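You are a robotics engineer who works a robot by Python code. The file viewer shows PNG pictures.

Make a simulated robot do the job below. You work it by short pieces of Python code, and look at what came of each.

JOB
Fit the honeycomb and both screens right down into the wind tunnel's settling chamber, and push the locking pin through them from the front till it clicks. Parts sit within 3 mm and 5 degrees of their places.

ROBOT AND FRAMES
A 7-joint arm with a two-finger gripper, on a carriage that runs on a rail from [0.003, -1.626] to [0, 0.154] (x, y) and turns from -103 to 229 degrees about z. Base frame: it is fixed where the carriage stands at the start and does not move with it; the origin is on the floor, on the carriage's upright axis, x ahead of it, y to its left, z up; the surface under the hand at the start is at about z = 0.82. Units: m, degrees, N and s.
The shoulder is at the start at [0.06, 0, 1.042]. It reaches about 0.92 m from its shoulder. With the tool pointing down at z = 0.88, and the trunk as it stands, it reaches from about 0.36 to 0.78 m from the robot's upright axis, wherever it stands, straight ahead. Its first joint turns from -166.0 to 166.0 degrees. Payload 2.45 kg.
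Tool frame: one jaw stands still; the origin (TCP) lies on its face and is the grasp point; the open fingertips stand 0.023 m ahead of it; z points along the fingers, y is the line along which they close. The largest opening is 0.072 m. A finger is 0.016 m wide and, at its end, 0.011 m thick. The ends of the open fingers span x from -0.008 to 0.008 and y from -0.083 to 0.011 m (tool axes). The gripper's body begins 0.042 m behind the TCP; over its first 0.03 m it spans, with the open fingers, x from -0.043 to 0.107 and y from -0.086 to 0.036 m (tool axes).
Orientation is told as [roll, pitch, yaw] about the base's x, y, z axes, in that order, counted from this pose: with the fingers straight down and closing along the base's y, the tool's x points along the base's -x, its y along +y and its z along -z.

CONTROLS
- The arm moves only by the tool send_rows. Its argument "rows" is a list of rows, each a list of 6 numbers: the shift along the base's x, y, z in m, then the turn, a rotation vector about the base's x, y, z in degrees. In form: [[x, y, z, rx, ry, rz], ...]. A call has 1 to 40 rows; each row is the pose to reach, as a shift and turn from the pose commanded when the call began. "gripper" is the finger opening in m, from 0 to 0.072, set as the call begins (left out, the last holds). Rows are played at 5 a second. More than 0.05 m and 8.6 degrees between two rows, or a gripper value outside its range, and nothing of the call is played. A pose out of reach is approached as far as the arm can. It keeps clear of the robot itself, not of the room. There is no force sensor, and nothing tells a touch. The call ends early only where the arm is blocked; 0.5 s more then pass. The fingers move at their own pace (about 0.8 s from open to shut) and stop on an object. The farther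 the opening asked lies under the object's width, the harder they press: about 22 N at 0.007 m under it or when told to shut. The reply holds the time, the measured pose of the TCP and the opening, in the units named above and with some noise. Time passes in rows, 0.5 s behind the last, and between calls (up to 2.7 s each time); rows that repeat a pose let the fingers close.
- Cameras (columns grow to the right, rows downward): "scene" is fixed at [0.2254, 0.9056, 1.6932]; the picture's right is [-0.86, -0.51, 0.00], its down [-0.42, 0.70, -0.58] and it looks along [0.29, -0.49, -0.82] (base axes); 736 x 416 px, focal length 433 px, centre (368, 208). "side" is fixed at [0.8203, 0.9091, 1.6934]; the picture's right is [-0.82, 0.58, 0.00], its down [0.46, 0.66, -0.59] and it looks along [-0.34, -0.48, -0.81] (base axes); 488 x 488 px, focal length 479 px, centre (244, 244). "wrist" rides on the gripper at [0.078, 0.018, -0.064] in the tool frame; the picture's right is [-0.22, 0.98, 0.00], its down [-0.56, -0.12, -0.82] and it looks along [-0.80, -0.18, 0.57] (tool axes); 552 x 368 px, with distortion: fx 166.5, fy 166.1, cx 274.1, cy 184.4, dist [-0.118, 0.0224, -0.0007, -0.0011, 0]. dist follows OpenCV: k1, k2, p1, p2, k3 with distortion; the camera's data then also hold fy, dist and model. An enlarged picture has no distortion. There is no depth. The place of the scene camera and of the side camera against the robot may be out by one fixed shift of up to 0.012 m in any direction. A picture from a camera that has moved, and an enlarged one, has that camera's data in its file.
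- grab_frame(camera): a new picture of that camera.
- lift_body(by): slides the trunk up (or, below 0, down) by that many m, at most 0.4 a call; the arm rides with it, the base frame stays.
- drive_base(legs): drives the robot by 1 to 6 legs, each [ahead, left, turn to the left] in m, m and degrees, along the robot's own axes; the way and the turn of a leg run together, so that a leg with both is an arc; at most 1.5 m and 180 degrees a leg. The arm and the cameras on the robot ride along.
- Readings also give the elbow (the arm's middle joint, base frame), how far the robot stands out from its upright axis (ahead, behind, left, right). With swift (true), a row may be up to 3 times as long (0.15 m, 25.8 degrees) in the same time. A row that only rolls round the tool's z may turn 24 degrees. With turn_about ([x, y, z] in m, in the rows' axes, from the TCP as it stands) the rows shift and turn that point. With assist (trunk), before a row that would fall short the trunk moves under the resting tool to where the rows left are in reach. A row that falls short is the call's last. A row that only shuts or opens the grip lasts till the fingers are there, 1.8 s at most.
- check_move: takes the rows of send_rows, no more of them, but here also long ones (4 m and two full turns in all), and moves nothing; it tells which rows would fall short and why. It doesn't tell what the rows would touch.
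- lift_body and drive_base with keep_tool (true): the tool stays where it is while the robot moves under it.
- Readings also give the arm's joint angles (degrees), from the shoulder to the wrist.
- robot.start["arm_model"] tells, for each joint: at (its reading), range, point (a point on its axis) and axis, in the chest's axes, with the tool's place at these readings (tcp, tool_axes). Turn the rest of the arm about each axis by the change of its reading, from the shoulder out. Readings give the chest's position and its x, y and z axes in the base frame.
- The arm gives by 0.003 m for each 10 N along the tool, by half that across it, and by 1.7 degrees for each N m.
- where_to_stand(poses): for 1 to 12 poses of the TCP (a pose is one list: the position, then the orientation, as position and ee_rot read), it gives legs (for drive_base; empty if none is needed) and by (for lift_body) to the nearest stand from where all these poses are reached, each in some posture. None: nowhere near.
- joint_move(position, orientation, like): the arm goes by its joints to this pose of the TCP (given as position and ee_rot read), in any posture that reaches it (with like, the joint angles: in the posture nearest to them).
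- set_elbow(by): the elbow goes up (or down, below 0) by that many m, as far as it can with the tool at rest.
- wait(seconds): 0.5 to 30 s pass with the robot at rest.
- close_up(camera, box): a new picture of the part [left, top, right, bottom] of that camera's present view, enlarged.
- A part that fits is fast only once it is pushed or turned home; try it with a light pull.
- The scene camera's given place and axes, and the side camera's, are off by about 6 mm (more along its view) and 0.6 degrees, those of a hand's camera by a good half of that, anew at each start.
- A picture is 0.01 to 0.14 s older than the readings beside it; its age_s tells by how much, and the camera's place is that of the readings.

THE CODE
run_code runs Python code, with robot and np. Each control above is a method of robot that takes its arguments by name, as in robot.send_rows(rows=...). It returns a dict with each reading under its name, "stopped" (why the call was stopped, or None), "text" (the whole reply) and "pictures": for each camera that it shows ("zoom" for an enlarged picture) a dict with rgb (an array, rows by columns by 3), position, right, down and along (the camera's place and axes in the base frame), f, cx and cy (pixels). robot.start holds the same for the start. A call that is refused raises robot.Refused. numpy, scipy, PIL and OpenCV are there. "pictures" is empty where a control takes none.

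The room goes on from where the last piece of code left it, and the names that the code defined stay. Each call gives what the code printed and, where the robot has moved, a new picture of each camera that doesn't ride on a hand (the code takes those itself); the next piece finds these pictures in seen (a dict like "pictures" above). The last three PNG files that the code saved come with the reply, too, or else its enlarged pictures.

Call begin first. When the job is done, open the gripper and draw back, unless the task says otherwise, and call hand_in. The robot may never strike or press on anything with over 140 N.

Request:
begin()

```text
The code runs in /workdir/runs/start0.
t: 0.0
position: [0.4849, 0.2486, 1.1977]
ee_rot: [0.0, 0.0, 0.0]
grip_width: 0.072
joint angles: [-30.8, 18.8, -0.6, 84.1, -27.2, 92.1, 2.7]
elbow: [0.2051, 0.0853, 1.4124]
trunk travel left (down, up): [-0.525, 0.065]
robot x, y, heading: [-0.0021, 0.0014, 0.1]
stands out: [0.531, 0.228, 0.364, 1.836]
chest position: [-0.0001, 0.0006, 1.0417]
chest axes: [[1.0, 0.0, 0.0], [0.0, 1.0, 0.0], [0.0, 0.0, 1.0]]
at 0 s; pictures: scene, side
```

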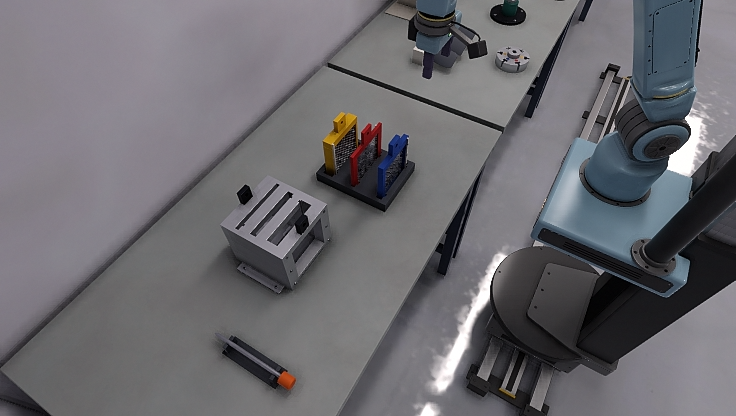

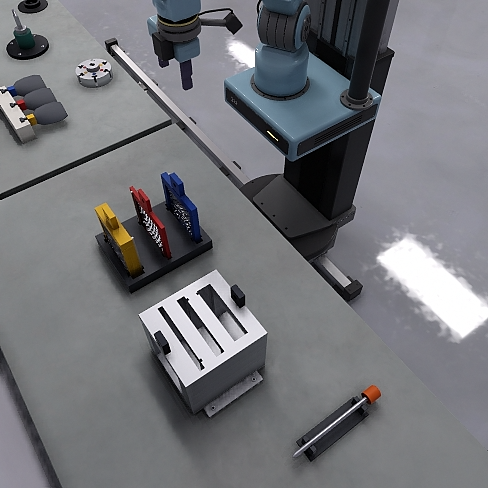

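```python
import json
print(robot.start.keys())
print(robot.start['arm_model'])
print(robot.start['text'])
from PIL import Image
def save(p,name,scale=1):
    im=Image.fromarray(p['rgb'])
    if scale!=1: im=im.resize((int(im.width*scale),int(im.height*scale)),Image.LANCZOS)
    im.save(name)
r=robot.close_up(camera='scene',box=[205,160,355,300]); p1=r['pictures']['zoom']; save(p1,'a.png'); print({k:v for k,v in p1.items() if k!='rgb'},p1['rgb'].shape)
r=robot.close_up(camera='side',box=[125,260,285,420]); p2=r['pictures']['zoom']; save(p2,'b.png'); print({k:v for k,v in p2.items() if k!='rgb'},p2['rgb'].shape)
r=robot.close_up(camera='side',box=[85,160,225,300]); p3=r['pictures']['zoom']; save(p3,'c.png')
```

```text
dict_keys(['stopped', 'text', 't', 'position', 'ee_rot', 'grip_width', 'joint angles', 'elbow', 'trunk travel left (down, up)', 'robot x, y, heading', 'stands out', 'chest position', 'chest axes', 'pictures', 'arm_model'])
{'at': [-30.76, 18.79, -0.65, 84.1, -27.2, 92.07, 2.69], 'range': [[-164.0, 164.0], [-84.0, 118.0], [-147.0, 147.0], [2.0, 147.0], [-164.0, 164.0], [-164.0, 164.0], [-172.0, 172.0]], 'point': [[0.06, 0.0, -0.1684], [0.06, 0.0, 0.0], [0.0937, 0.0201, 0.1153], [0.2037, 0.085, 0.3719], [0.2985, 0.1402, 0.3861], [0.4844, 0.2479, 0.3369], [0.4844, 0.2479, 0.2669]], 'axis': [[0.0, 0.0, -1.0], [-0.5115, 0.8593, 0.0], [0.2768, 0.1648, 0.9467], [-0.5022, 0.8647, -0.0037], [0.8433, 0.4889, -0.2231], [-0.0406, 0.865, -0.5002], [0.0, 0.0, -1.0]], 'slides': [False, False, False, False, False, False, False], 'tcp': [0.4844, 0.2479, 0.1553], 'tool_axes': [[-1.0, 0.0, 0.0], [0.0, 1.0, 0.0], [0.0, 0.0, -1.0]]}
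t: 0.0
position: [0.4849, 0.2486, 1.1977]
ee_rot: [0.0, 0.0, 0.0]
grip_width: 0.072
joint angles: [-30.8, 18.8, -0.6, 84.1, -27.2, 92.1, 2.7]
elbow: [0.2051, 0.0853, 1.4124]
trunk travel left (down, up): [-0.525, 0.065]
robot x, y, heading: [-0.0021, 0.0014, 0.1]
stands out: [0.531, 0.228, 0.364, 1.836]
chest position: [-0.0001, 0.0006, 1.0417]
chest axes: [[1.0, 0.0, 0.0], [0.0, 1.0, 0.0], [0.0, 0.0, 1.0]]
{'position': array([0.2254, 0.9056, 1.6932]), 'right': array([-0.8598, -0.5106,  0.    ]), 'down': array([-0.4175,  0.7032, -0.5755]), 'along': array([ 0.2939, -0.4949, -0.8178]), 'f': 1285.7, 'cx': 629.5, 'cy': 142.6, 'age_s': 0.069} (416, 736, 3)
{'position': array([0.8203, 0.9091, 1.6934]), 'right': array([-0.8175,  0.5759,  0.    ]), 'down': array([ 0.4639,  0.6586, -0.5925]), 'along': array([-0.3412, -0.4844, -0.8056]), 'f': 1461.1, 'cx': 362.9, 'cy': -48.8, 'age_s': 0.106} (488, 488, 3)
at 0 s; pictures: a.png, b.png, c.png
```

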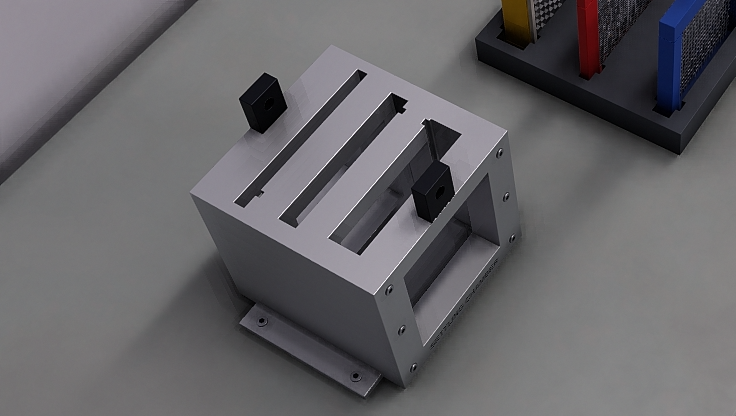

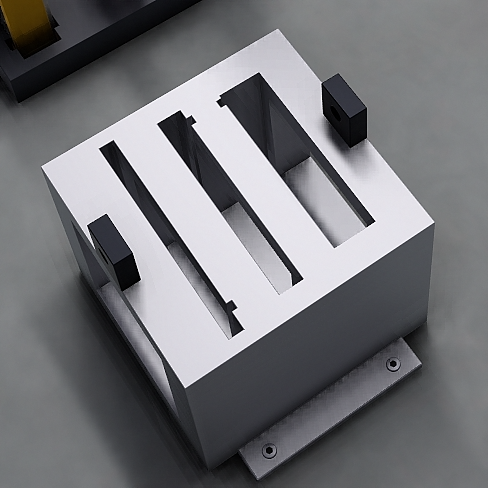

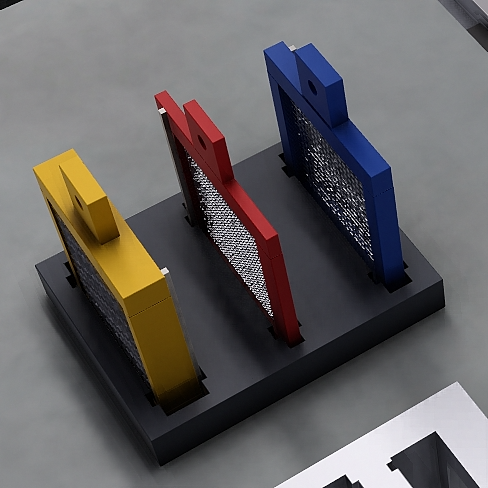

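```python
r=robot.close_up(camera='scene',box=[305,100,425,220]); p4=r['pictures']['zoom']; save(p4,'a.png',1.5)
r=robot.close_up(camera='scene',box=[205,320,315,405]); p5=r['pictures']['zoom']; save(p5,'b.png',1.5)
r=robot.close_up(camera='side',box=[280,370,395,475]); p6=r['pictures']['zoom']; save(p6,'c.png',1.5)
```

```text
at 0 s; pictures: a.png, b.png, c.png
```

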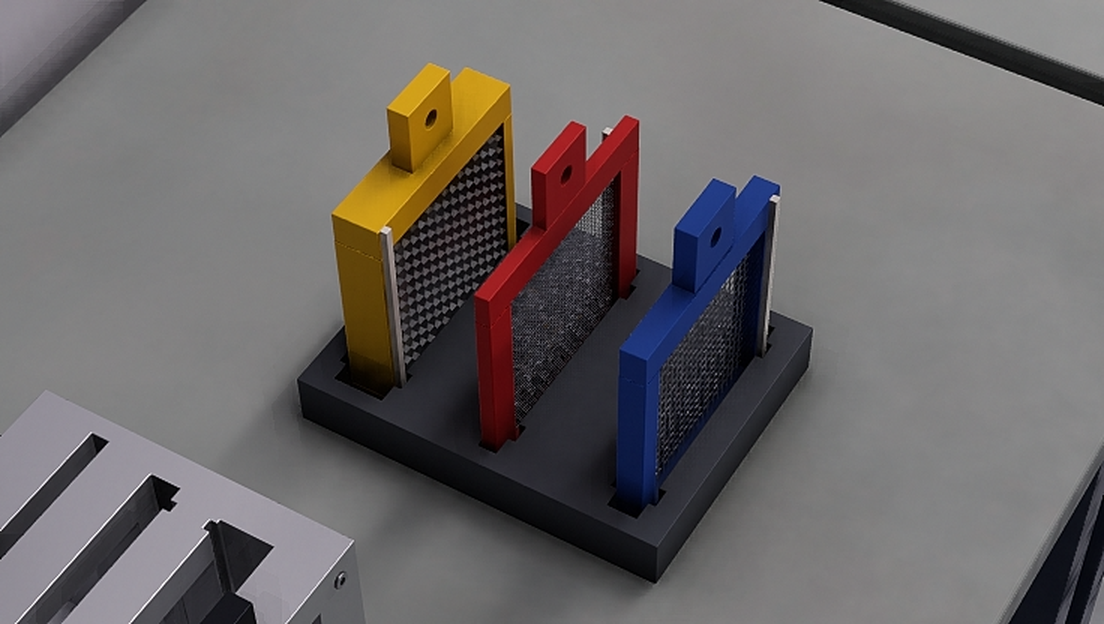

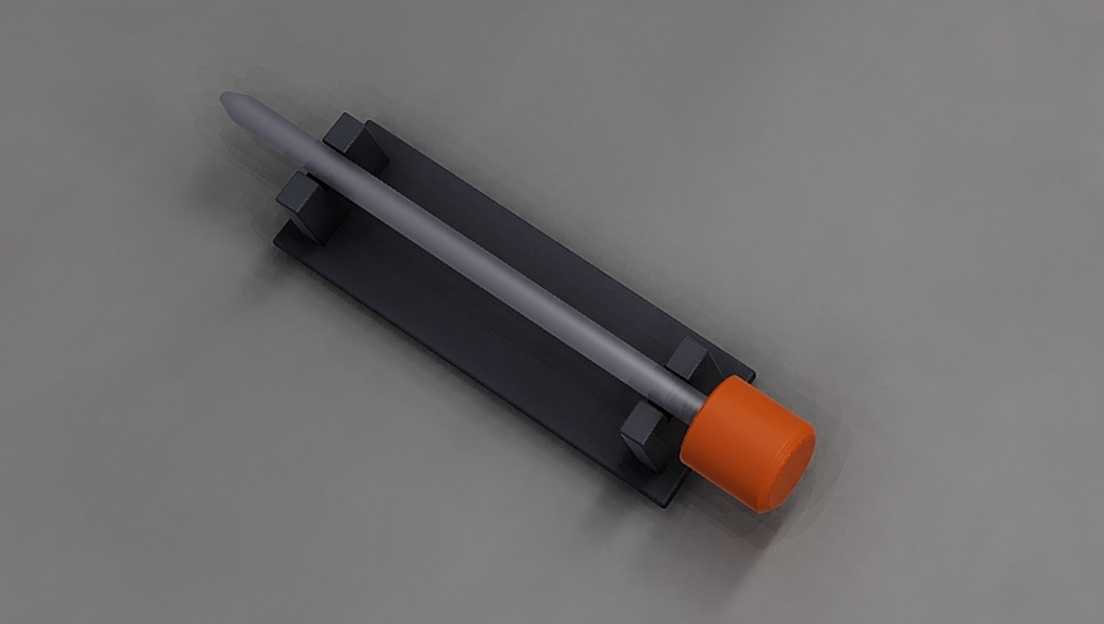

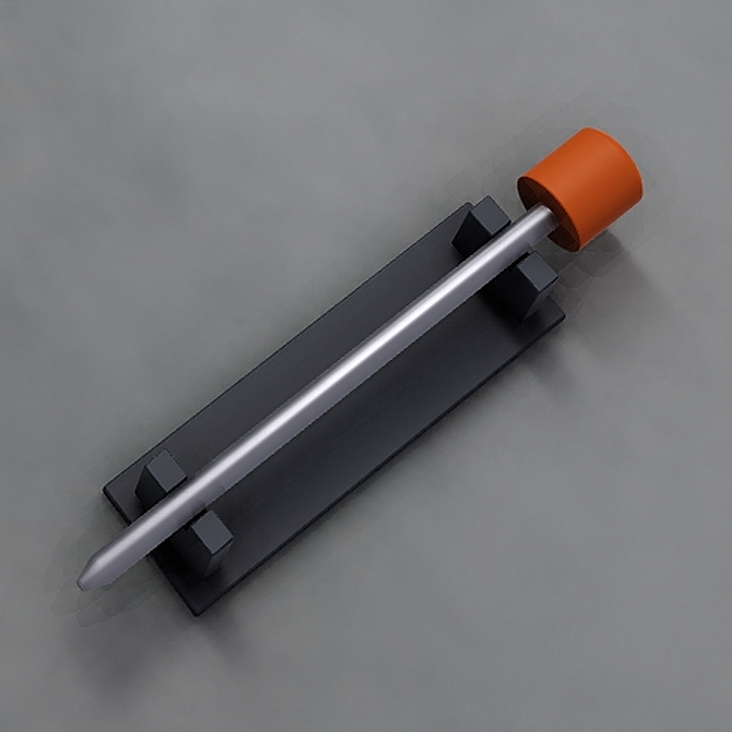

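```python
np.set_printoptions(precision=4,suppress=True,linewidth=160)
import cv2
from scipy.spatial.transform import Rotation as Rot
def ray(p,u,v):
    if 'dist' in p and p['dist'] is not None and np.any(np.array(p['dist'])!=0):
        K=np.array([[p['f'],0,p['cx']],[0,p.get('fy',p['f']),p['cy']],[0,0,1.]])
        x,y=cv2.undistortPointsIter(np.array([[[u,v]]],float),K,np.array(p['dist'],float),None,None,(3,100,1e-9))[0,0]
    else:
        x=(u-p['cx'])/p['f']; y=(v-p['cy'])/p['f']
    d=x*np.array(p['right'])+y*np.array(p['down'])+np.array(p['along'])
    return np.array(p['position']),d/np.linalg.norm(d)
def tri(obs):
    A=np.zeros((3,3));b=np.zeros(3);rs=[]
    for p,u,v in obs:
        o,d=ray(p,u,v);M=np.eye(3)-np.outer(d,d);A+=M;b+=M@o;rs.append((o,M))
    X=np.linalg.solve(A,b)
    return X,[round(float(np.linalg.norm(M@(X-o))),4) for o,M in rs]
def onz(p,u,v,z):
    o,d=ray(p,u,v);return o+d*(z-o[2])/d[2]
def proj(p,X):
    X=np.atleast_2d(X)-np.array(p['position'])
    c=np.stack([X@np.array(p['right']),X@np.array(p['down']),X@np.array(p['along'])],1)
    if 'dist' in p and p['dist'] is not None and np.any(np.array(p['dist'])!=0):
        K=np.array([[p['f'],0,p['cx']],[0,p.get('fy',p['f']),p['cy']],[0,0,1.]])
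        return cv2.projectPoints(c,np.zeros(3),np.zeros(3),K,np.array(p['dist'],float))[0][:,0]
    return np.stack([p['cx']+p['f']*c[:,0]/c[:,2],p['cy']+p['f']*c[:,1]/c[:,2]],1)
for n,a,b in [('far-y',(333,45),(42,166)),('near-y',(507,131),(278,29)),('near+y',(374,293),(434,223)),('far+y',(190,193),(185,388)),
  ('screwfar',(262,322),(269,451)),('screwnear',(357,376),(393,364))]:
    print(n,*tri([(p1,*a),(p2,*b)]))
s=1/1.5
for n,a,b in [('ytab far+y',(388,105),(86,203)),('ytab near+y',(409,115),(104,194)),('ytab near-y',(451,72),(79,156)),
  ('rtab far+y',(532,166),(206,146)),('rtab near-y',(586,126),(196,99)),
  ('btab far+y',(675,226),(325,87)),('btab near-y',(737,187),(311,43)),
  ('y far+y',(332,213),(122,298)),('y near-y',(510,85),(73,149)),
  ('rack far+y',(297,379),(155,440)),('rack near+y',(657,548),(444,279))]:
    print(n,*tri([(p4,a[0]*s,a[1]*s),(p3,*b)]))
for n,a,b in [('tip',(223,97),(80,585))]:
    print(n,*tri([(p5,a[0]*s,a[1]*s),(p6,b[0]*s,b[1]*s)]))
print('head',*tri([(p5,748*s,444*s),(p6,580*s,188*s)]))
```

```text
far-y [0.741  0.4776 0.934 ] [0.005, 0.005]
near-y [0.5787 0.4801 0.9395] [0.005, 0.005]
near+y [0.5788 0.6384 0.9421] [0.003, 0.003]
far+y [0.741  0.6378 0.9363] [0.0039, 0.0039]
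screwfar [0.7052 0.6513 0.7996] [0.0045, 0.0045]
screwnear [0.6126 0.6511 0.8024] [0.0042, 0.0042]
ytab far+y [0.6922 0.2778 0.9662] [0.0067, 0.0067]
ytab near+y [0.6809 0.2773 0.9654] [0.007, 0.007]
ytab near-y [0.68   0.2427 0.9648] [0.0069, 0.0069]
rtab far+y [0.6161 0.2749 0.9625] [0.0063, 0.0063]
rtab near-y [0.6053 0.2447 0.9683] [0.0067, 0.0067]
btab far+y [0.5389 0.2803 0.9694] [0.0062, 0.0062]
btab near-y [0.5272 0.2439 0.9685] [0.0066, 0.0066]
y far+y [0.6993 0.3191 0.928 ] [0.0068, 0.0068]
y near-y [0.6733 0.2017 0.9277] [0.0074, 0.0074]
rack far+y [0.7142 0.3444 0.8229] [0.0064, 0.0064]
rack near+y [0.506  0.3448 0.8259] [0.0064, 0.0064]
tip [0.6441 0.8047 0.8292] [0.0033, 0.0033]
head [0.4629 0.8046 0.8335] [0.0035, 0.0035]
at 0 s; pictures: none, as the robot has not moved
```

```python
r=robot.grab_frame(camera='wrist'); w0=r['pictures']['wrist']; save(w0,'a.png',2); print({k:v for k,v in w0.items() if k!='rgb'})
print(r['text'])
sc=robot.start['pictures']['scene']; sd=robot.start['pictures']['side']
print(onz(sc,500,133,0.81),onz(sc,338,415,0.81),onz(sc,2,370,0.81),onz(sc,326,66,0.81))
poses=[[0.686,0.26,0.96,0,0,0],[0.686,0.26,1.1,0,0,0],[0.533,0.26,0.96,0,0,0],[0.70,0.56,1.12,0,0,0],[0.70,0.56,0.96,0,0,0],[0.46,0.80,0.84,0,0,0]]
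print(robot.where_to_stand(poses=poses)['text'])
```

```text
{'position': array([0.4058, 0.2638, 1.262 ]), 'right': array([ 0.2171,  0.9761, -0.0006]), 'down': array([ 0.5608, -0.1242,  0.8186]), 'along': array([ 0.799 , -0.1781, -0.5743]), 'f': 166.5, 'cx': 274.1, 'cy': 184.4, 'fy': 166.1, 'dist': array([-0.118 ,  0.0224, -0.0007, -0.0011,  0.    ]), 'model': 'radial', 'age_s': 0.028}
taken
[ 0.3533 -0.0446  0.81  ] [0.3497 0.8061 0.81  ] [0.9646 1.0768 0.81  ] [ 0.9477 -0.0438  0.81  ]
legs: None
by: None
at 0 s; pictures: scene, side, a.png
```

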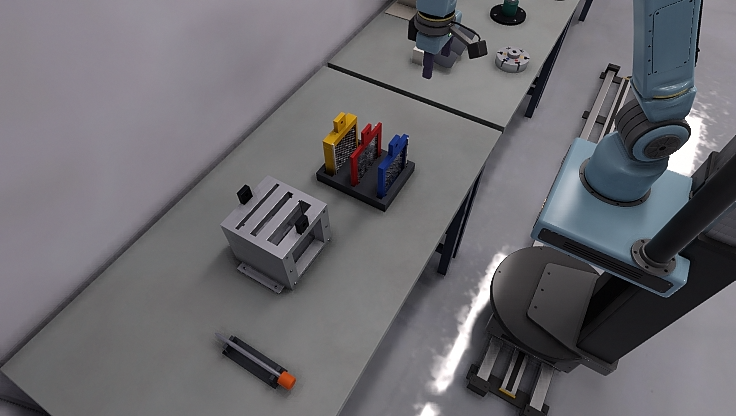

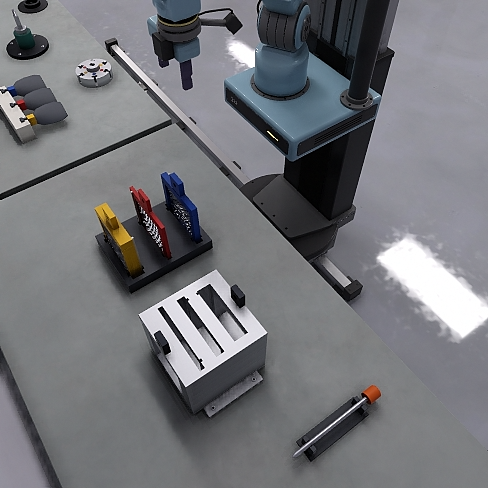

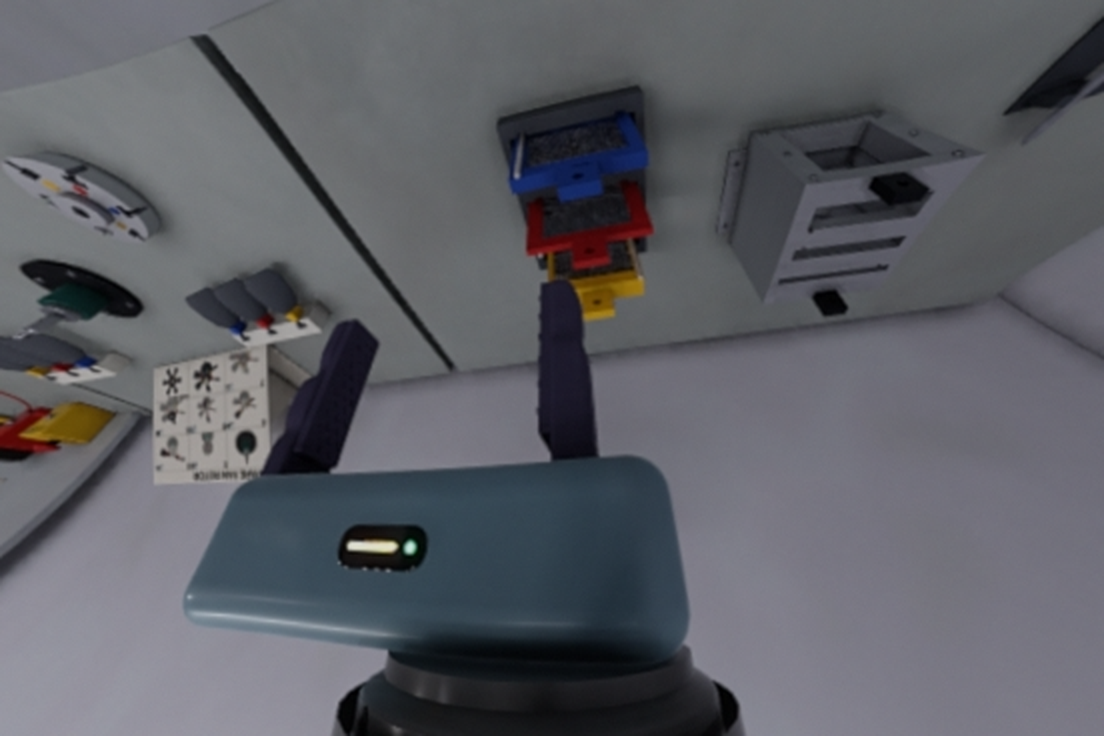

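```python
for ps in [[[0.686,0.26,0.96,0,0,0],[0.686,0.26,1.1,0,0,0],[0.533,0.26,0.96,0,0,0]],
 [[0.70,0.56,1.12,0,0,0],[0.70,0.56,0.96,0,0,0]],
 [[0.70,0.56,1.12,0,0,180],[0.70,0.56,0.96,0,0,180]],
 [[0.70,0.56,1.12,0,0,90],[0.70,0.56,0.96,0,0,90]],
 [[0.70,0.56,1.12,0,0,-90],[0.70,0.56,0.96,0,0,-90]],
 [[0.46,0.80,0.84,0,0,0]],[[0.46,0.80,0.96,0,0,0]],
 [[0.46,0.80,0.84,0,0,0],[0.40,0.56,0.96,0,0,0],[0.57,0.56,0.96,0,0,0]],
 [[0.686,0.26,0.96,0,0,0],[0.686,0.26,1.1,0,0,0],[0.533,0.26,0.96,0,0,0],[0.70,0.56,1.12,0,0,0],[0.70,0.56,0.96,0,0,0]]]:
    print(ps, robot.where_to_stand(poses=ps)['text'].replace('\n',' | '))
r=robot.close_up(camera='wrist',box=[350,40,500,170]); save(r['pictures']['zoom'],'a.png',1.5);print({k:v for k,v in r['pictures']['zoom'].items() if k!='rgb'})
```

```text
[[0.686, 0.26, 0.96, 0, 0, 0], [0.686, 0.26, 1.1, 0, 0, 0], [0.533, 0.26, 0.96, 0, 0, 0]] legs: [[-0.0003, 0.1512, 0.0]] | by: 0.0
[[0.7, 0.56, 1.12, 0, 0, 0], [0.7, 0.56, 0.96, 0, 0, 0]] legs: None | by: None
[[0.7, 0.56, 1.12, 0, 0, 180], [0.7, 0.56, 0.96, 0, 0, 180]] legs: None | by: None
[[0.7, 0.56, 1.12, 0, 0, 90], [0.7, 0.56, 0.96, 0, 0, 90]] legs: None | by: None
[[0.7, 0.56, 1.12, 0, 0, -90], [0.7, 0.56, 0.96, 0, 0, -90]] legs: None | by: None
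[[0.46, 0.8, 0.84, 0, 0, 0]] legs: None | by: None
[[0.46, 0.8, 0.96, 0, 0, 0]] legs: None | by: None
[[0.46, 0.8, 0.84, 0, 0, 0], [0.4, 0.56, 0.96, 0, 0, 0], [0.57, 0.56, 0.96, 0, 0, 0]] legs: None | by: None
[[0.686, 0.26, 0.96, 0, 0, 0], [0.686, 0.26, 1.1, 0, 0, 0], [0.533, 0.26, 0.96, 0, 0, 0], [0.7, 0.56, 1.12, 0, 0, 0], [0.7, 0.56, 0.96, 0, 0, 0]] legs: None | by: None
{'position': array([0.4058, 0.2638, 1.262 ]), 'right': array([ 0.2171,  0.9761, -0.0006]), 'down': array([ 0.5608, -0.1242,  0.8186]), 'along': array([ 0.799 , -0.1781, -0.5743]), 'f': 398.5, 'cx': -139.5, 'cy': 407.6, 'age_s': 0.028}
at 0 s; pictures: scene, side, a.png
```

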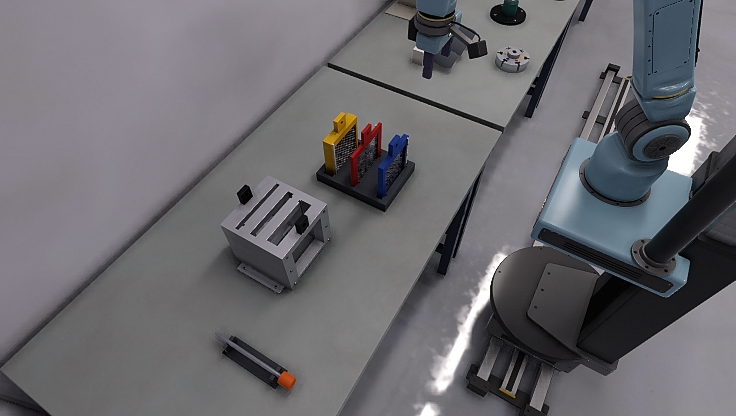

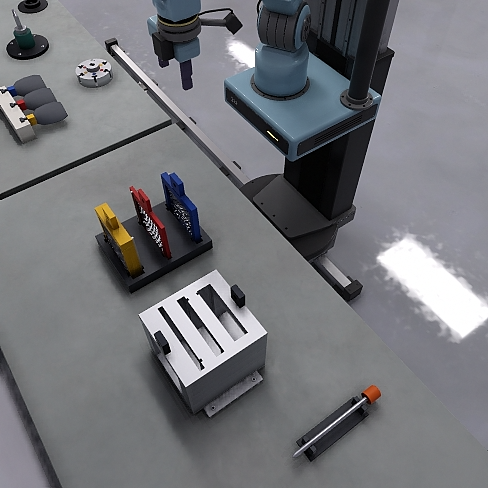

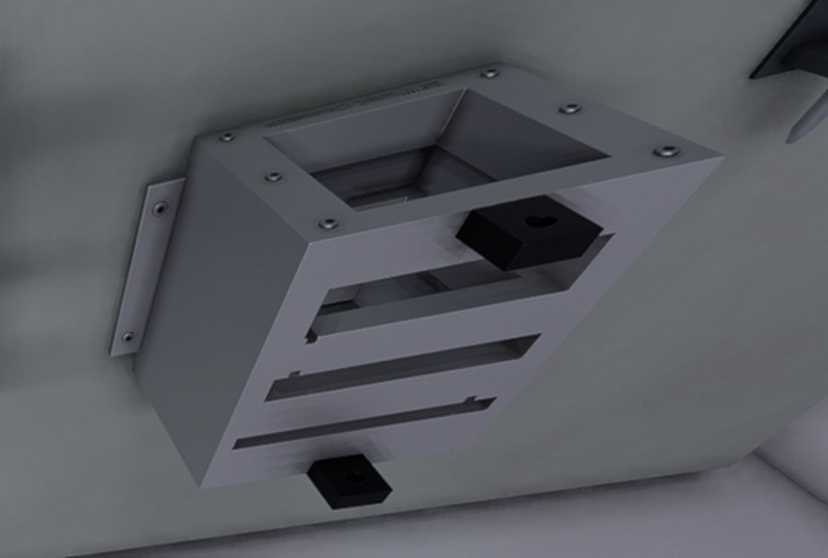

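```python
from scipy.optimize import least_squares
AM=robot.start['arm_model']
Q0=np.array(AM['at']);PT=np.array(AM['point']);AX=np.array(AM['axis']);AX/=np.linalg.norm(AX,axis=1)[:,None];RNG=np.array(AM['range'])
R0=np.diag([-1.,1,-1])
def fk(q,allp=False):
    R=np.eye(3);t=np.zeros(3);ps=[]
    for i in range(7):
        ps.append(R@PT[i]+t)
        Ri=Rot.from_rotvec(AX[i]*np.radians(q[i]-Q0[i])).as_matrix()
        t=R@(PT[i]-Ri@PT[i])+t;R=R@Ri
    if allp: return ps+[R@np.array(AM['tcp'])+t]
    return R@np.array(AM['tcp'])+t,R@R0
def rpy2R(rpy): return Rot.from_euler('xyz',rpy,degrees=True).as_matrix()@R0
def R2rpy(R): return Rot.from_matrix(R@R0.T).as_euler('xyz',degrees=True)
for a in [2,5,10,15,20,25,30,40,60]:
    q=Q0.copy();q[3]=a;ps=fk(q,True);print(a,np.linalg.norm(ps[5]-ps[1]))
print(fk(np.zeros(7),True),fk(np.zeros(7)))
print([np.degrees(np.arccos(AX[i]@AX[i+1])) for i in range(6)])
```

```text
2 0.7312569254312241
5 0.7326835703395719
10 0.7339588643937605
15 0.7338541534051831
20 0.7323696440388857
25 0.7295082666810607
30 0.7252756720349918
40 0.7127329935822003
60 0.6717415486170497
[array([ 0.06  ,  0.    , -0.1684]), array([0.06, 0.  , 0.  ]), array([0.06  , 0.    , 0.1218]), array([ 0.0983, -0.    ,  0.4059]), array([0.06  , 0.    , 0.5096]), array([0.06, 0.  , 0.73]), array([0.06, 0.  , 0.8 ]), array([0.06  , 0.    , 0.9116])] (array([0.06  , 0.    , 0.9116]), array([[ 1.    , -0.0001,  0.0001],
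       [ 0.0001,  1.    ,  0.    ],
       [-0.0001, -0.    ,  1.    ]]))
[np.float64(90.0), np.float64(89.99831325181354), np.float64(90.00052656327665), np.float64(89.99587215679475), np.float64(59.98353416874353), np.float64(59.98798182368588)]
at 0 s; pictures: none, as the robot has not moved
```

```python
r=robot.drive_base(legs=[[0,0.1512,0],[0,0,28]]); print(r['text'])
```

```text
t: 3.1
position: [0.3101, 0.5975, 1.197]
ee_rot: [0.1, 0.0, 28.2]
grip_width: 0.072
joint angles: [-30.8, 18.8, -0.6, 84.1, -27.2, 92.1, 2.7]
elbow: [0.1406, 0.3221, 1.4136]
trunk travel left (down, up): [-0.525, 0.065]
robot x, y, heading: [-0.0009, 0.1492, 28.3]
stands out: [0.531, 1.044, 0.308, 1.81]
chest position: [-0.001, 0.1508, 1.0414]
chest axes: [[0.8811, 0.473, -0.0001], [-0.473, 0.8811, 0.0001], [0.0001, -0.0001, 1.0]]
at 3 s; pictures: scene, side
```

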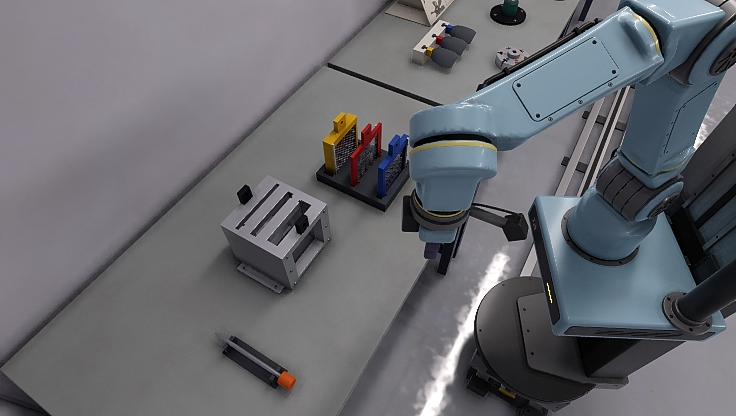

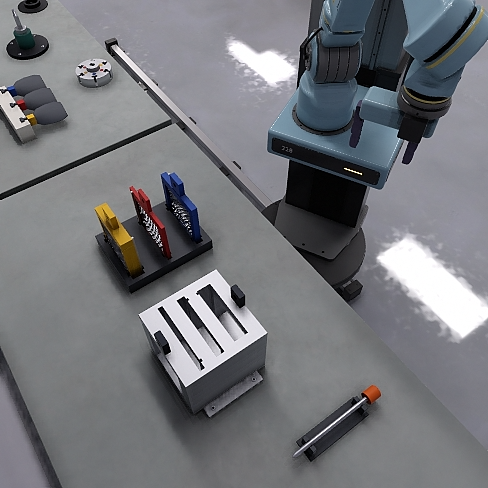

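```python
import time
r=robot.lift_body(by=0.04); print(r['text'])
L=[]
for i in range(8):
    r=robot.wait(seconds=0.5); L.append(list(r['position'])+list(r['ee_rot'])+list(r['joint angles'])+list(r['chest position'])+[r['grip_width']])
L=np.array(L);print(L);print(L.std(0))
def cu(cam,box): return robot.close_up(camera=cam,box=[float(b) for b in box])['pictures']['zoom']
REF={}
REF['sc_ch']=cu('scene',[205,170,355,296])
REF['sc_ch_top']=cu('scene',[215,175,338,258])
REF['sd_ch']=cu('side',[132,262,282,422])
REF['sd_ch_top']=cu('side',[135,260,272,397])
REF['sc_rack']=cu('scene',[305,105,425,215])
REF['sd_rack']=cu('side',[88,165,222,299])
for k,v in REF.items(): print(k,v['f'],v['cx'],v['cy'])
save(REF['sc_ch_top'],'a.png',2);save(REF['sd_ch_top'],'b.png',2)
```

```text
t: 4.1
position: [0.3082, 0.5985, 1.2378]
ee_rot: [0.1, 0.0, 28.2]
grip_width: 0.072
joint angles: [-30.8, 18.8, -0.6, 83.9, -27.3, 92.4, 2.6]
elbow: [0.1405, 0.3216, 1.4518]
trunk travel left (down, up): [-0.565, 0.025]
robot x, y, heading: [-0.0009, 0.1492, 28.4]
stands out: [0.531, 1.045, 0.308, 1.81]
chest position: [0.0001, 0.1509, 1.0802]
chest axes: [[0.8809, 0.4734, -0.0001], [-0.4734, 0.8809, -0.0001], [0.0, 0.0001, 1.0]]
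[[  0.3082   0.5983   1.2383   0.1      0.      28.2    -30.8     18.8     -0.6     83.8    -27.4     92.5      2.5      0.0001   0.1508   1.0801   0.072 ]
 [  0.3082   0.5983   1.2383   0.1     -0.1     28.3    -30.8     18.8     -0.6     83.8    -27.4     92.5      2.5      0.0001   0.1508   1.0801   0.072 ]
 [  0.3082   0.5983   1.2383   0.1     -0.1     28.3    -30.8     18.8     -0.6     83.8    -27.4     92.5      2.5      0.0001   0.1508   1.0801   0.072 ]
 [  0.3082   0.5983   1.2383   0.1     -0.1     28.3    -30.8     18.8     -0.6     83.8    -27.4     92.5      2.5      0.0001   0.1508   1.0801   0.072 ]
 [  0.3082   0.5983   1.2383   0.1     -0.1     28.3    -30.8     18.8     -0.6     83.8    -27.4     92.5      2.5      0.0001   0.1508   1.0801   0.072 ]
 [  0.3082   0.5983   1.2383   0.1     -0.1     28.3    -30.8     18.8     -0.6     83.8    -27.4     92.5      2.5      0.0001   0.1508   1.0801   0.072 ]
 [  0.3082   0.5983   1.2383   0.1     -0.1     28.3    -30.8     18.8     -0.6     83.8    -27.4     92.5      2.5      0.0001   0.1508   1.0801   0.072 ]
 [  0.3082   0.5983   1.2383   0.1     -0.1     28.3    -30.8     18.8     -0.6     83.8    -27.4     92.5      2.5      0.0001   0.1508   1.0801   0.072 ]]
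[0.     0.     0.     0.     0.0331 0.0331 0.     0.     0.     0.     0.     0.     0.     0.     0.     0.     0.    ]
sc_ch 1428.6 658.5 125.5
sc_ch_top 2168.7 826.6 165.4
sd_ch 1461.1 356.9 -54.9
sd_ch_top 1706.4 388.3 -57.0
sc_rack 1636.4 379.3 389.5
sd_rack 1744.6 568.1 287.7
at 8 s; pictures: scene, side, a.png, b.png
```

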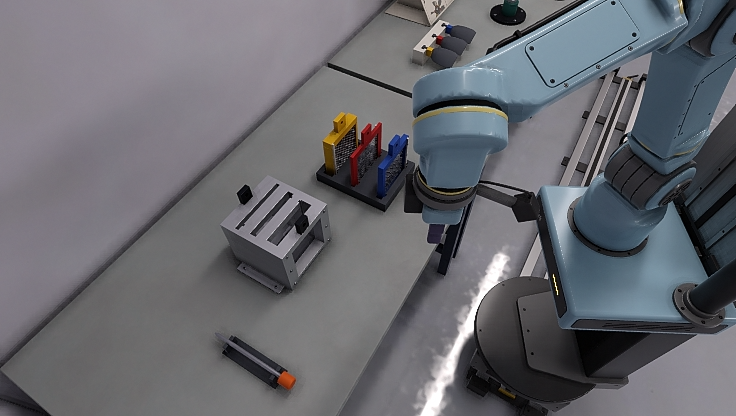

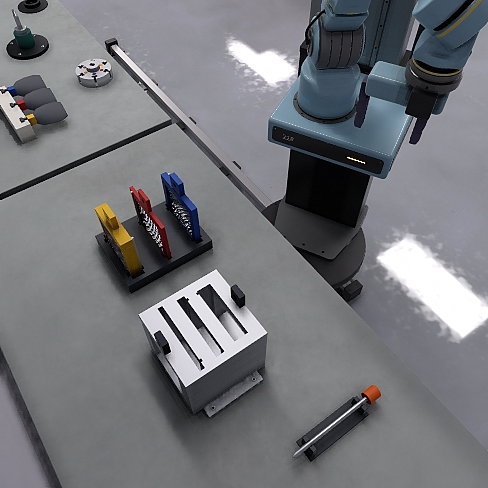

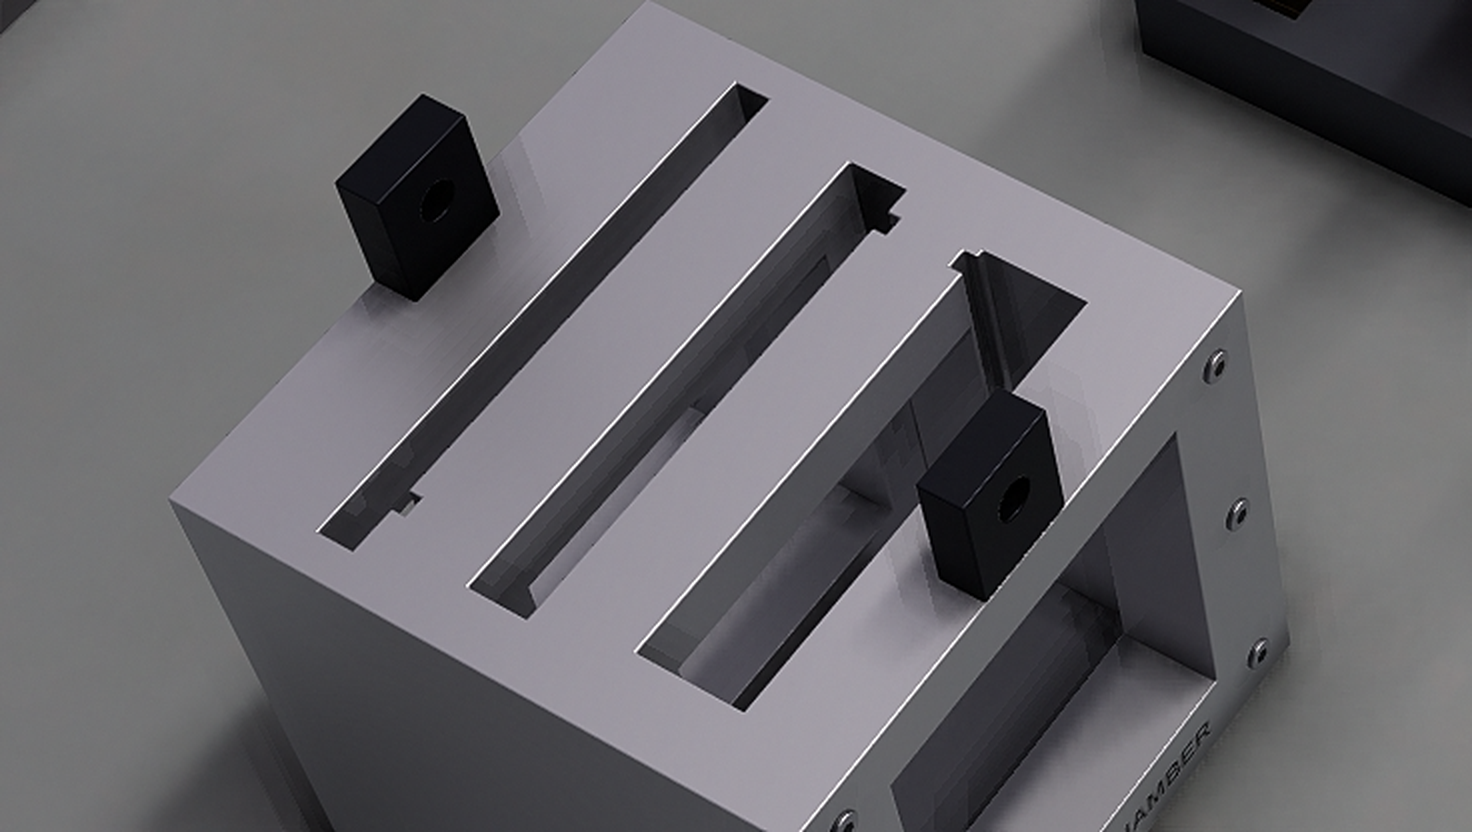

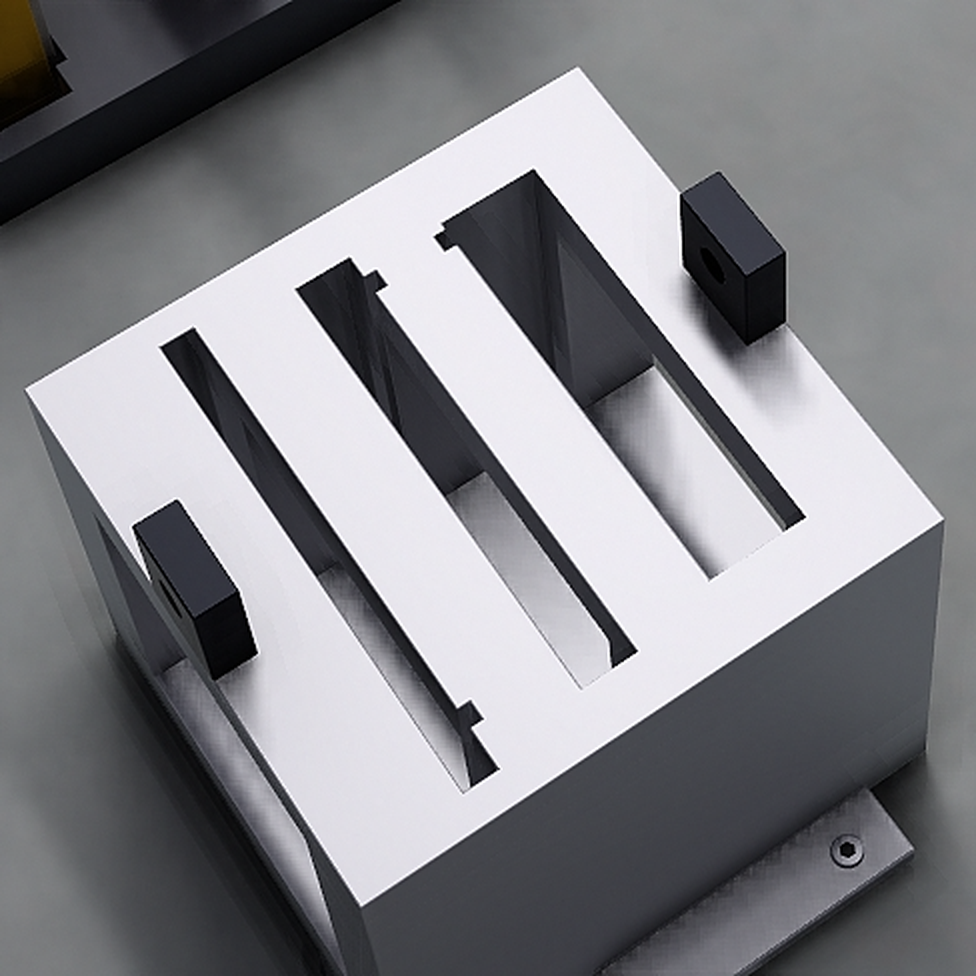

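```python
from scipy.spatial.transform import Slerp
class S: pass
S.p=np.array([0.3085,0.5983,1.238]); S.R=rpy2R([0,0,28.3]); S.last=r; S.log=[]
def mk_rows(way,step=0.03,astep=6.0,p0=None,Rs=None):
    # way: list of (p,R); returns absolute poses
    p=S.p if p0 is None else p0; R=S.R if Rs is None else Rs; out=[]
    for (p1_,R1) in way:
        p1_=np.array(p1_,float)
        rv=Rot.from_matrix(R1@R.T).as_rotvec()
        n=max(1,int(np.ceil(np.linalg.norm(p1_-p)/step-1e-9)),int(np.ceil(np.degrees(np.linalg.norm(rv))/astep-1e-9)))
        for k in range(1,n+1):
            out.append((p+(p1_-p)*k/n,Rot.from_rotvec(rv*k/n).as_matrix()@R))
        p,R=p1_,R1
    return out
def rel(poses): return [[float(x) for x in list(p-S.p)+list(np.degrees(Rot.from_matrix(R@S.R.T).as_rotvec()))] for p,R in poses]
def meas(r=None):
    r=r or S.last
    return np.array(r['position'],float),rpy2R(r['ee_rot'])
def err():
    p,R=meas(); return (p-S.p)*1000,np.degrees(Rot.from_matrix(R@S.R.T).as_rotvec())
def status(tag=''):
    r=S.last;e=err()
    print(tag,'pos',r['position'],'rot',r['ee_rot'],'grip',r['grip_width'],'err mm',e[0].round(1),'deg',e[1].round(2),'q',r['joint angles'],'stopped',r['stopped'])
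def chk(way,step=0.05,astep=8):
    poses=mk_rows(way,step,astep)
    if len(poses)>40: poses=[(np.array(p,float),R) for p,R in way]
    return robot.check_move(rows=rel(poses))['text']
def go(way,step=0.03,astep=6.0,gripper=None,hold=1,quiet=False):
    poses=mk_rows(way,step,astep); poses+= [poses[-1]]*hold
    while poses:
        # limit chunk to 40 rows and <150 deg
        n=0
        while n<min(40,len(poses)) and np.degrees(Rot.from_matrix(poses[n][1]@S.R.T).magnitude())<150: n+=1
        ch,poses=poses[:n],poses[n:]
        kw={} if gripper is None else {'gripper':gripper}
        r=robot.send_rows(rows=rel(ch),**kw); S.last=r
        S.p,S.R=ch[-1]
        if r['stopped']:
            print('STOPPED',r['text']); S.p,S.R=meas(); raise RuntimeError('stopped')
    S.log.append((S.p.copy(),S.R.copy(),meas(),r['joint angles']))
    if not quiet: status()
    return r
def P(x,y,z,r=0,p=0,yw=0): return (np.array([x,y,z],float),rpy2R([r,p,yw]))
def wzoom(pts,margin=6):
    w=robot.grab_frame(camera='wrist')['pictures']['wrist']
    uv=proj(w,np.array(pts,float))
    b=[max(0,uv[:,0].min()-margin),max(0,uv[:,1].min()-margin),min(552,uv[:,0].max()+margin),min(368,uv[:,1].max()+margin)]
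    z=cu('wrist',b); z['tool']=meas(); z['cmd']=(S.p.copy(),S.R.copy()); z['cam']='wrist'; w['tool']=z['tool']; w['cam']='wrist'
    return z,w
def boxpts(x0,x1,y0,y1,z0,z1): return [[x,y,z] for x in(x0,x1) for y in(y0,y1) for z in(z0,z1)]
CH=boxpts(0.575,0.745,0.475,0.64,0.93,0.98); RK=boxpts(0.52,0.70,0.195,0.325,0.92,0.975)
print(chk([P(0.58,0.55,1.10,0,10,0)]))
go([P(0.58,0.55,1.10,0,10,0)])
WV={}
z,w=wzoom(CH);WV['c1']=z;save(z,'a.png',2);save(w,'b.png',2)
```

```text
every row is in reach
 pos [0.5818, 0.5501, 1.0987] rot [0.1, 10.1, -0.3] grip 0.072 err mm [ 1.8  0.1 -1.3] deg [ 0.1   0.1  -0.32] q [-8.1, 52.7, -7.6, 47.4, -23.3, 107.9, -4.0] stopped None
at 11 s; pictures: scene, side, a.png, b.png
```

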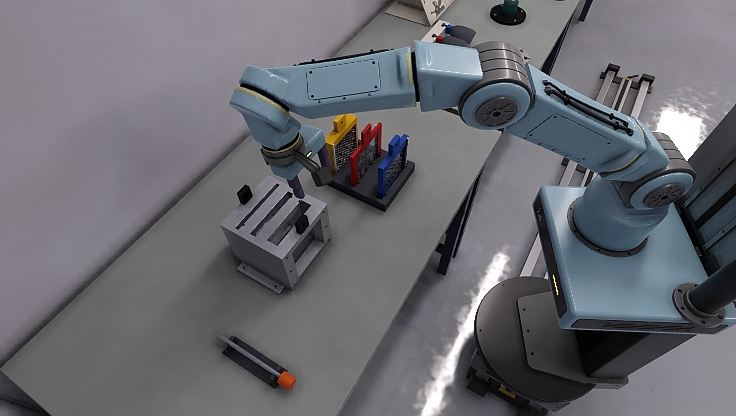

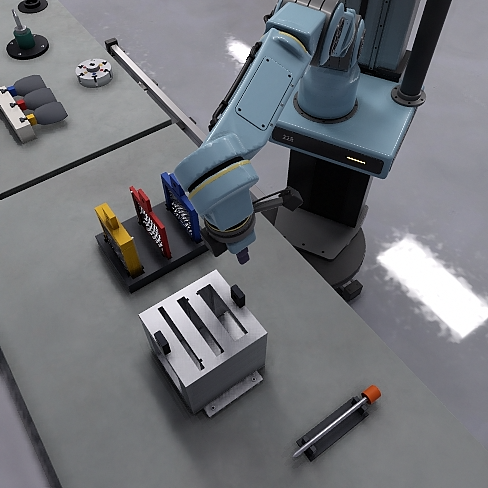

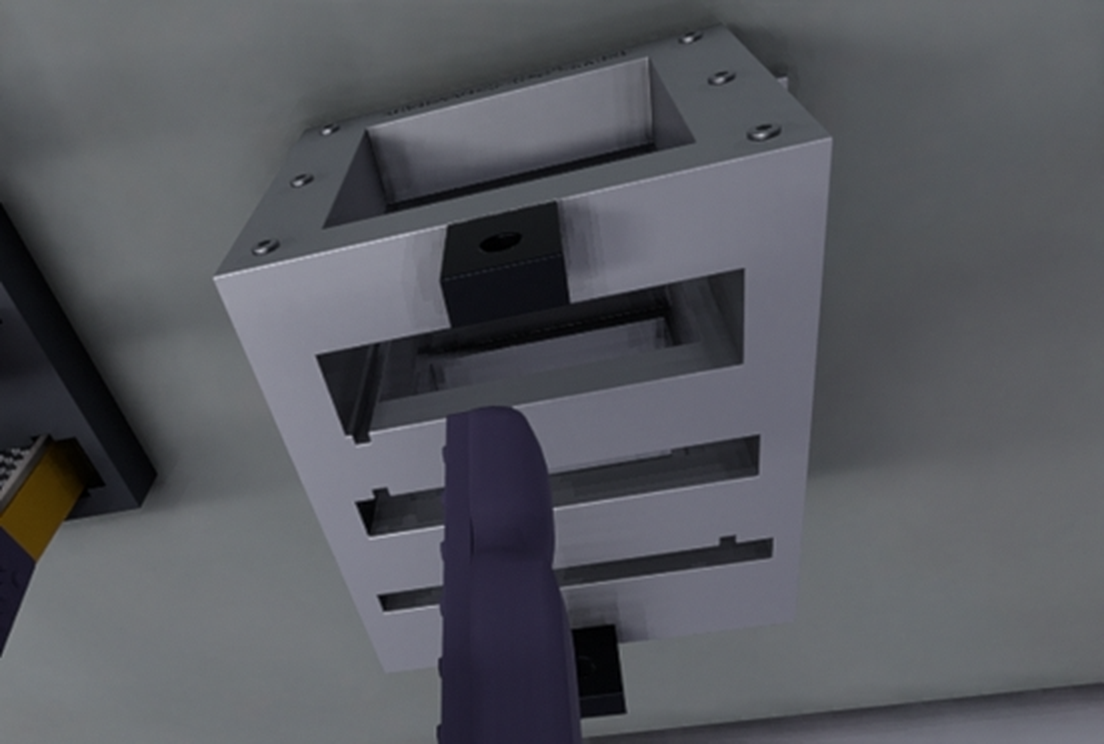

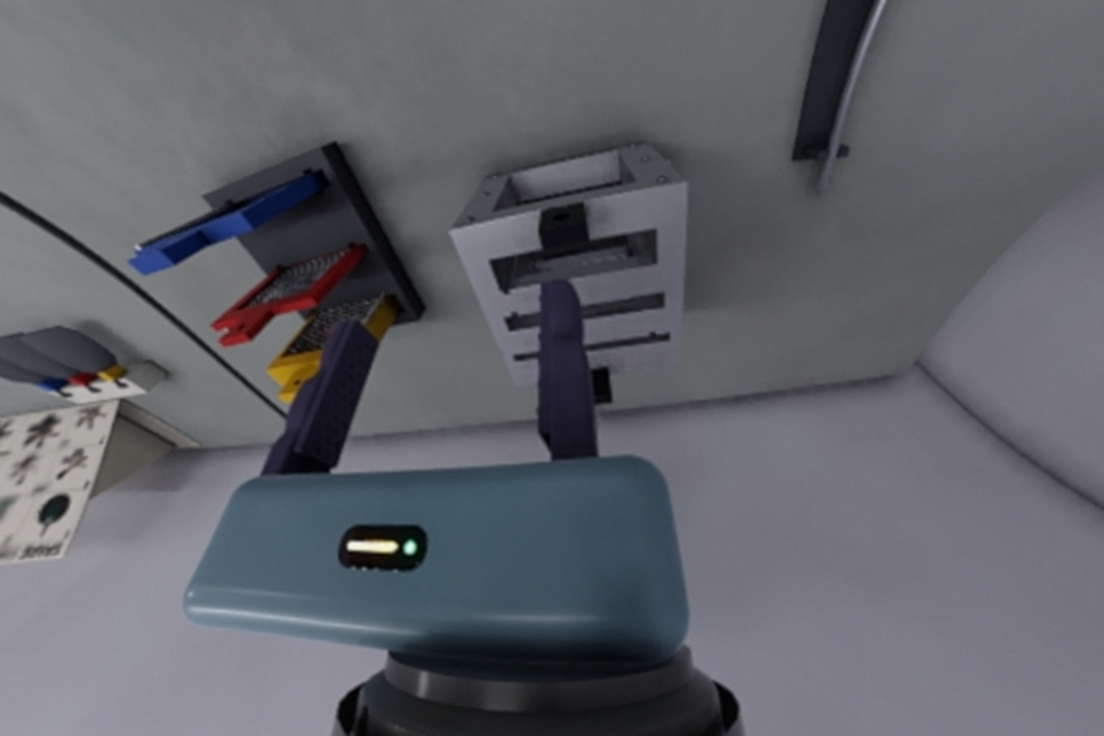

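```python
def survey(name,pose,which=('c','r'),via=None):
    way=(via or [])+[pose]
    t=chk(way)
    if 'every row is in reach' not in t: print(name,t); return
    go(way,hold=3)
    for k in which:
        z,w=wzoom({'c':CH,'r':RK}[k]); WV[name+k]=z; WV[name+'w']=w
WV={'v1c':WV['c1']}
z,w=wzoom(RK);WV['v1r']=z
survey('v2',P(0.62,0.52,1.10,0,0,80),('c',))
survey('v3',P(0.62,0.50,1.12,0,0,150),('c',))
survey('v4',P(0.60,0.58,1.10,0,0,-60),('c','r'),via=[P(0.6,0.54,1.12,0,0,45)])
survey('v5',P(0.50,0.58,1.06,0,-10,0),('c','r'))
def sheet(ps,name,cols=2,scale=1):
    h,w=ps[0].shape[:2]; rows=(len(ps)+cols-1)//cols
    H=max(p.shape[0] for p in ps);W=max(p.shape[1] for p in ps)
    im=np.zeros((rows*H,cols*W,3),np.uint8)
    for i,p in enumerate(ps): im[(i//cols)*H:(i//cols)*H+p.shape[0],(i%cols)*W:(i%cols)*W+p.shape[1]]=p
    save({'rgb':im},name,scale)
sheet([v['rgb'] for k,v in WV.items() if k[-1]!='w'],'a.png',3);print(WV.keys())
```

```text
pos [0.6203, 0.521, 1.0994] rot [0.2, 0.1, 80.1] grip 0.072 err mm [ 0.3  1.  -0.6] deg [-0.06  0.21  0.1 ] q [0.4, 50.6, 7.6, 51.2, -34.2, 94.0, -74.4] stopped None
 pos [0.6216, 0.5002, 1.12] rot [0.0, 0.1, 149.8] grip 0.072 err mm [1.6 0.2 0. ] deg [-0.05 -0.09 -0.2 ] q [6.8, 48.9, 19.6, 52.9, -44.1, 96.0, -141.6] stopped None
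v4 would fall short: row 24, 25, 26, 27, 28 (row 24: joint 7 at its end (1 is at the shoulder); short by 0.002 m and 137.0 degrees; another posture of the arm reaches the last pose; with assist the robot looks for a place from which the rows are in reach)
 pos [0.501, 0.5809, 1.0602] rot [0.1, -9.7, 0.1] grip 0.072 err mm [1.  0.9 0.2] deg [0.1  0.3  0.12] q [-24.4, 39.2, -14.5, 82.8, -12.8, 60.3, 23.8] stopped None
dict_keys(['v1c', 'v1r', 'v2c', 'v2w', 'v3c', 'v3w', 'v5c', 'v5w', 'v5r'])
at 24 s; pictures: scene, side, a.png
```

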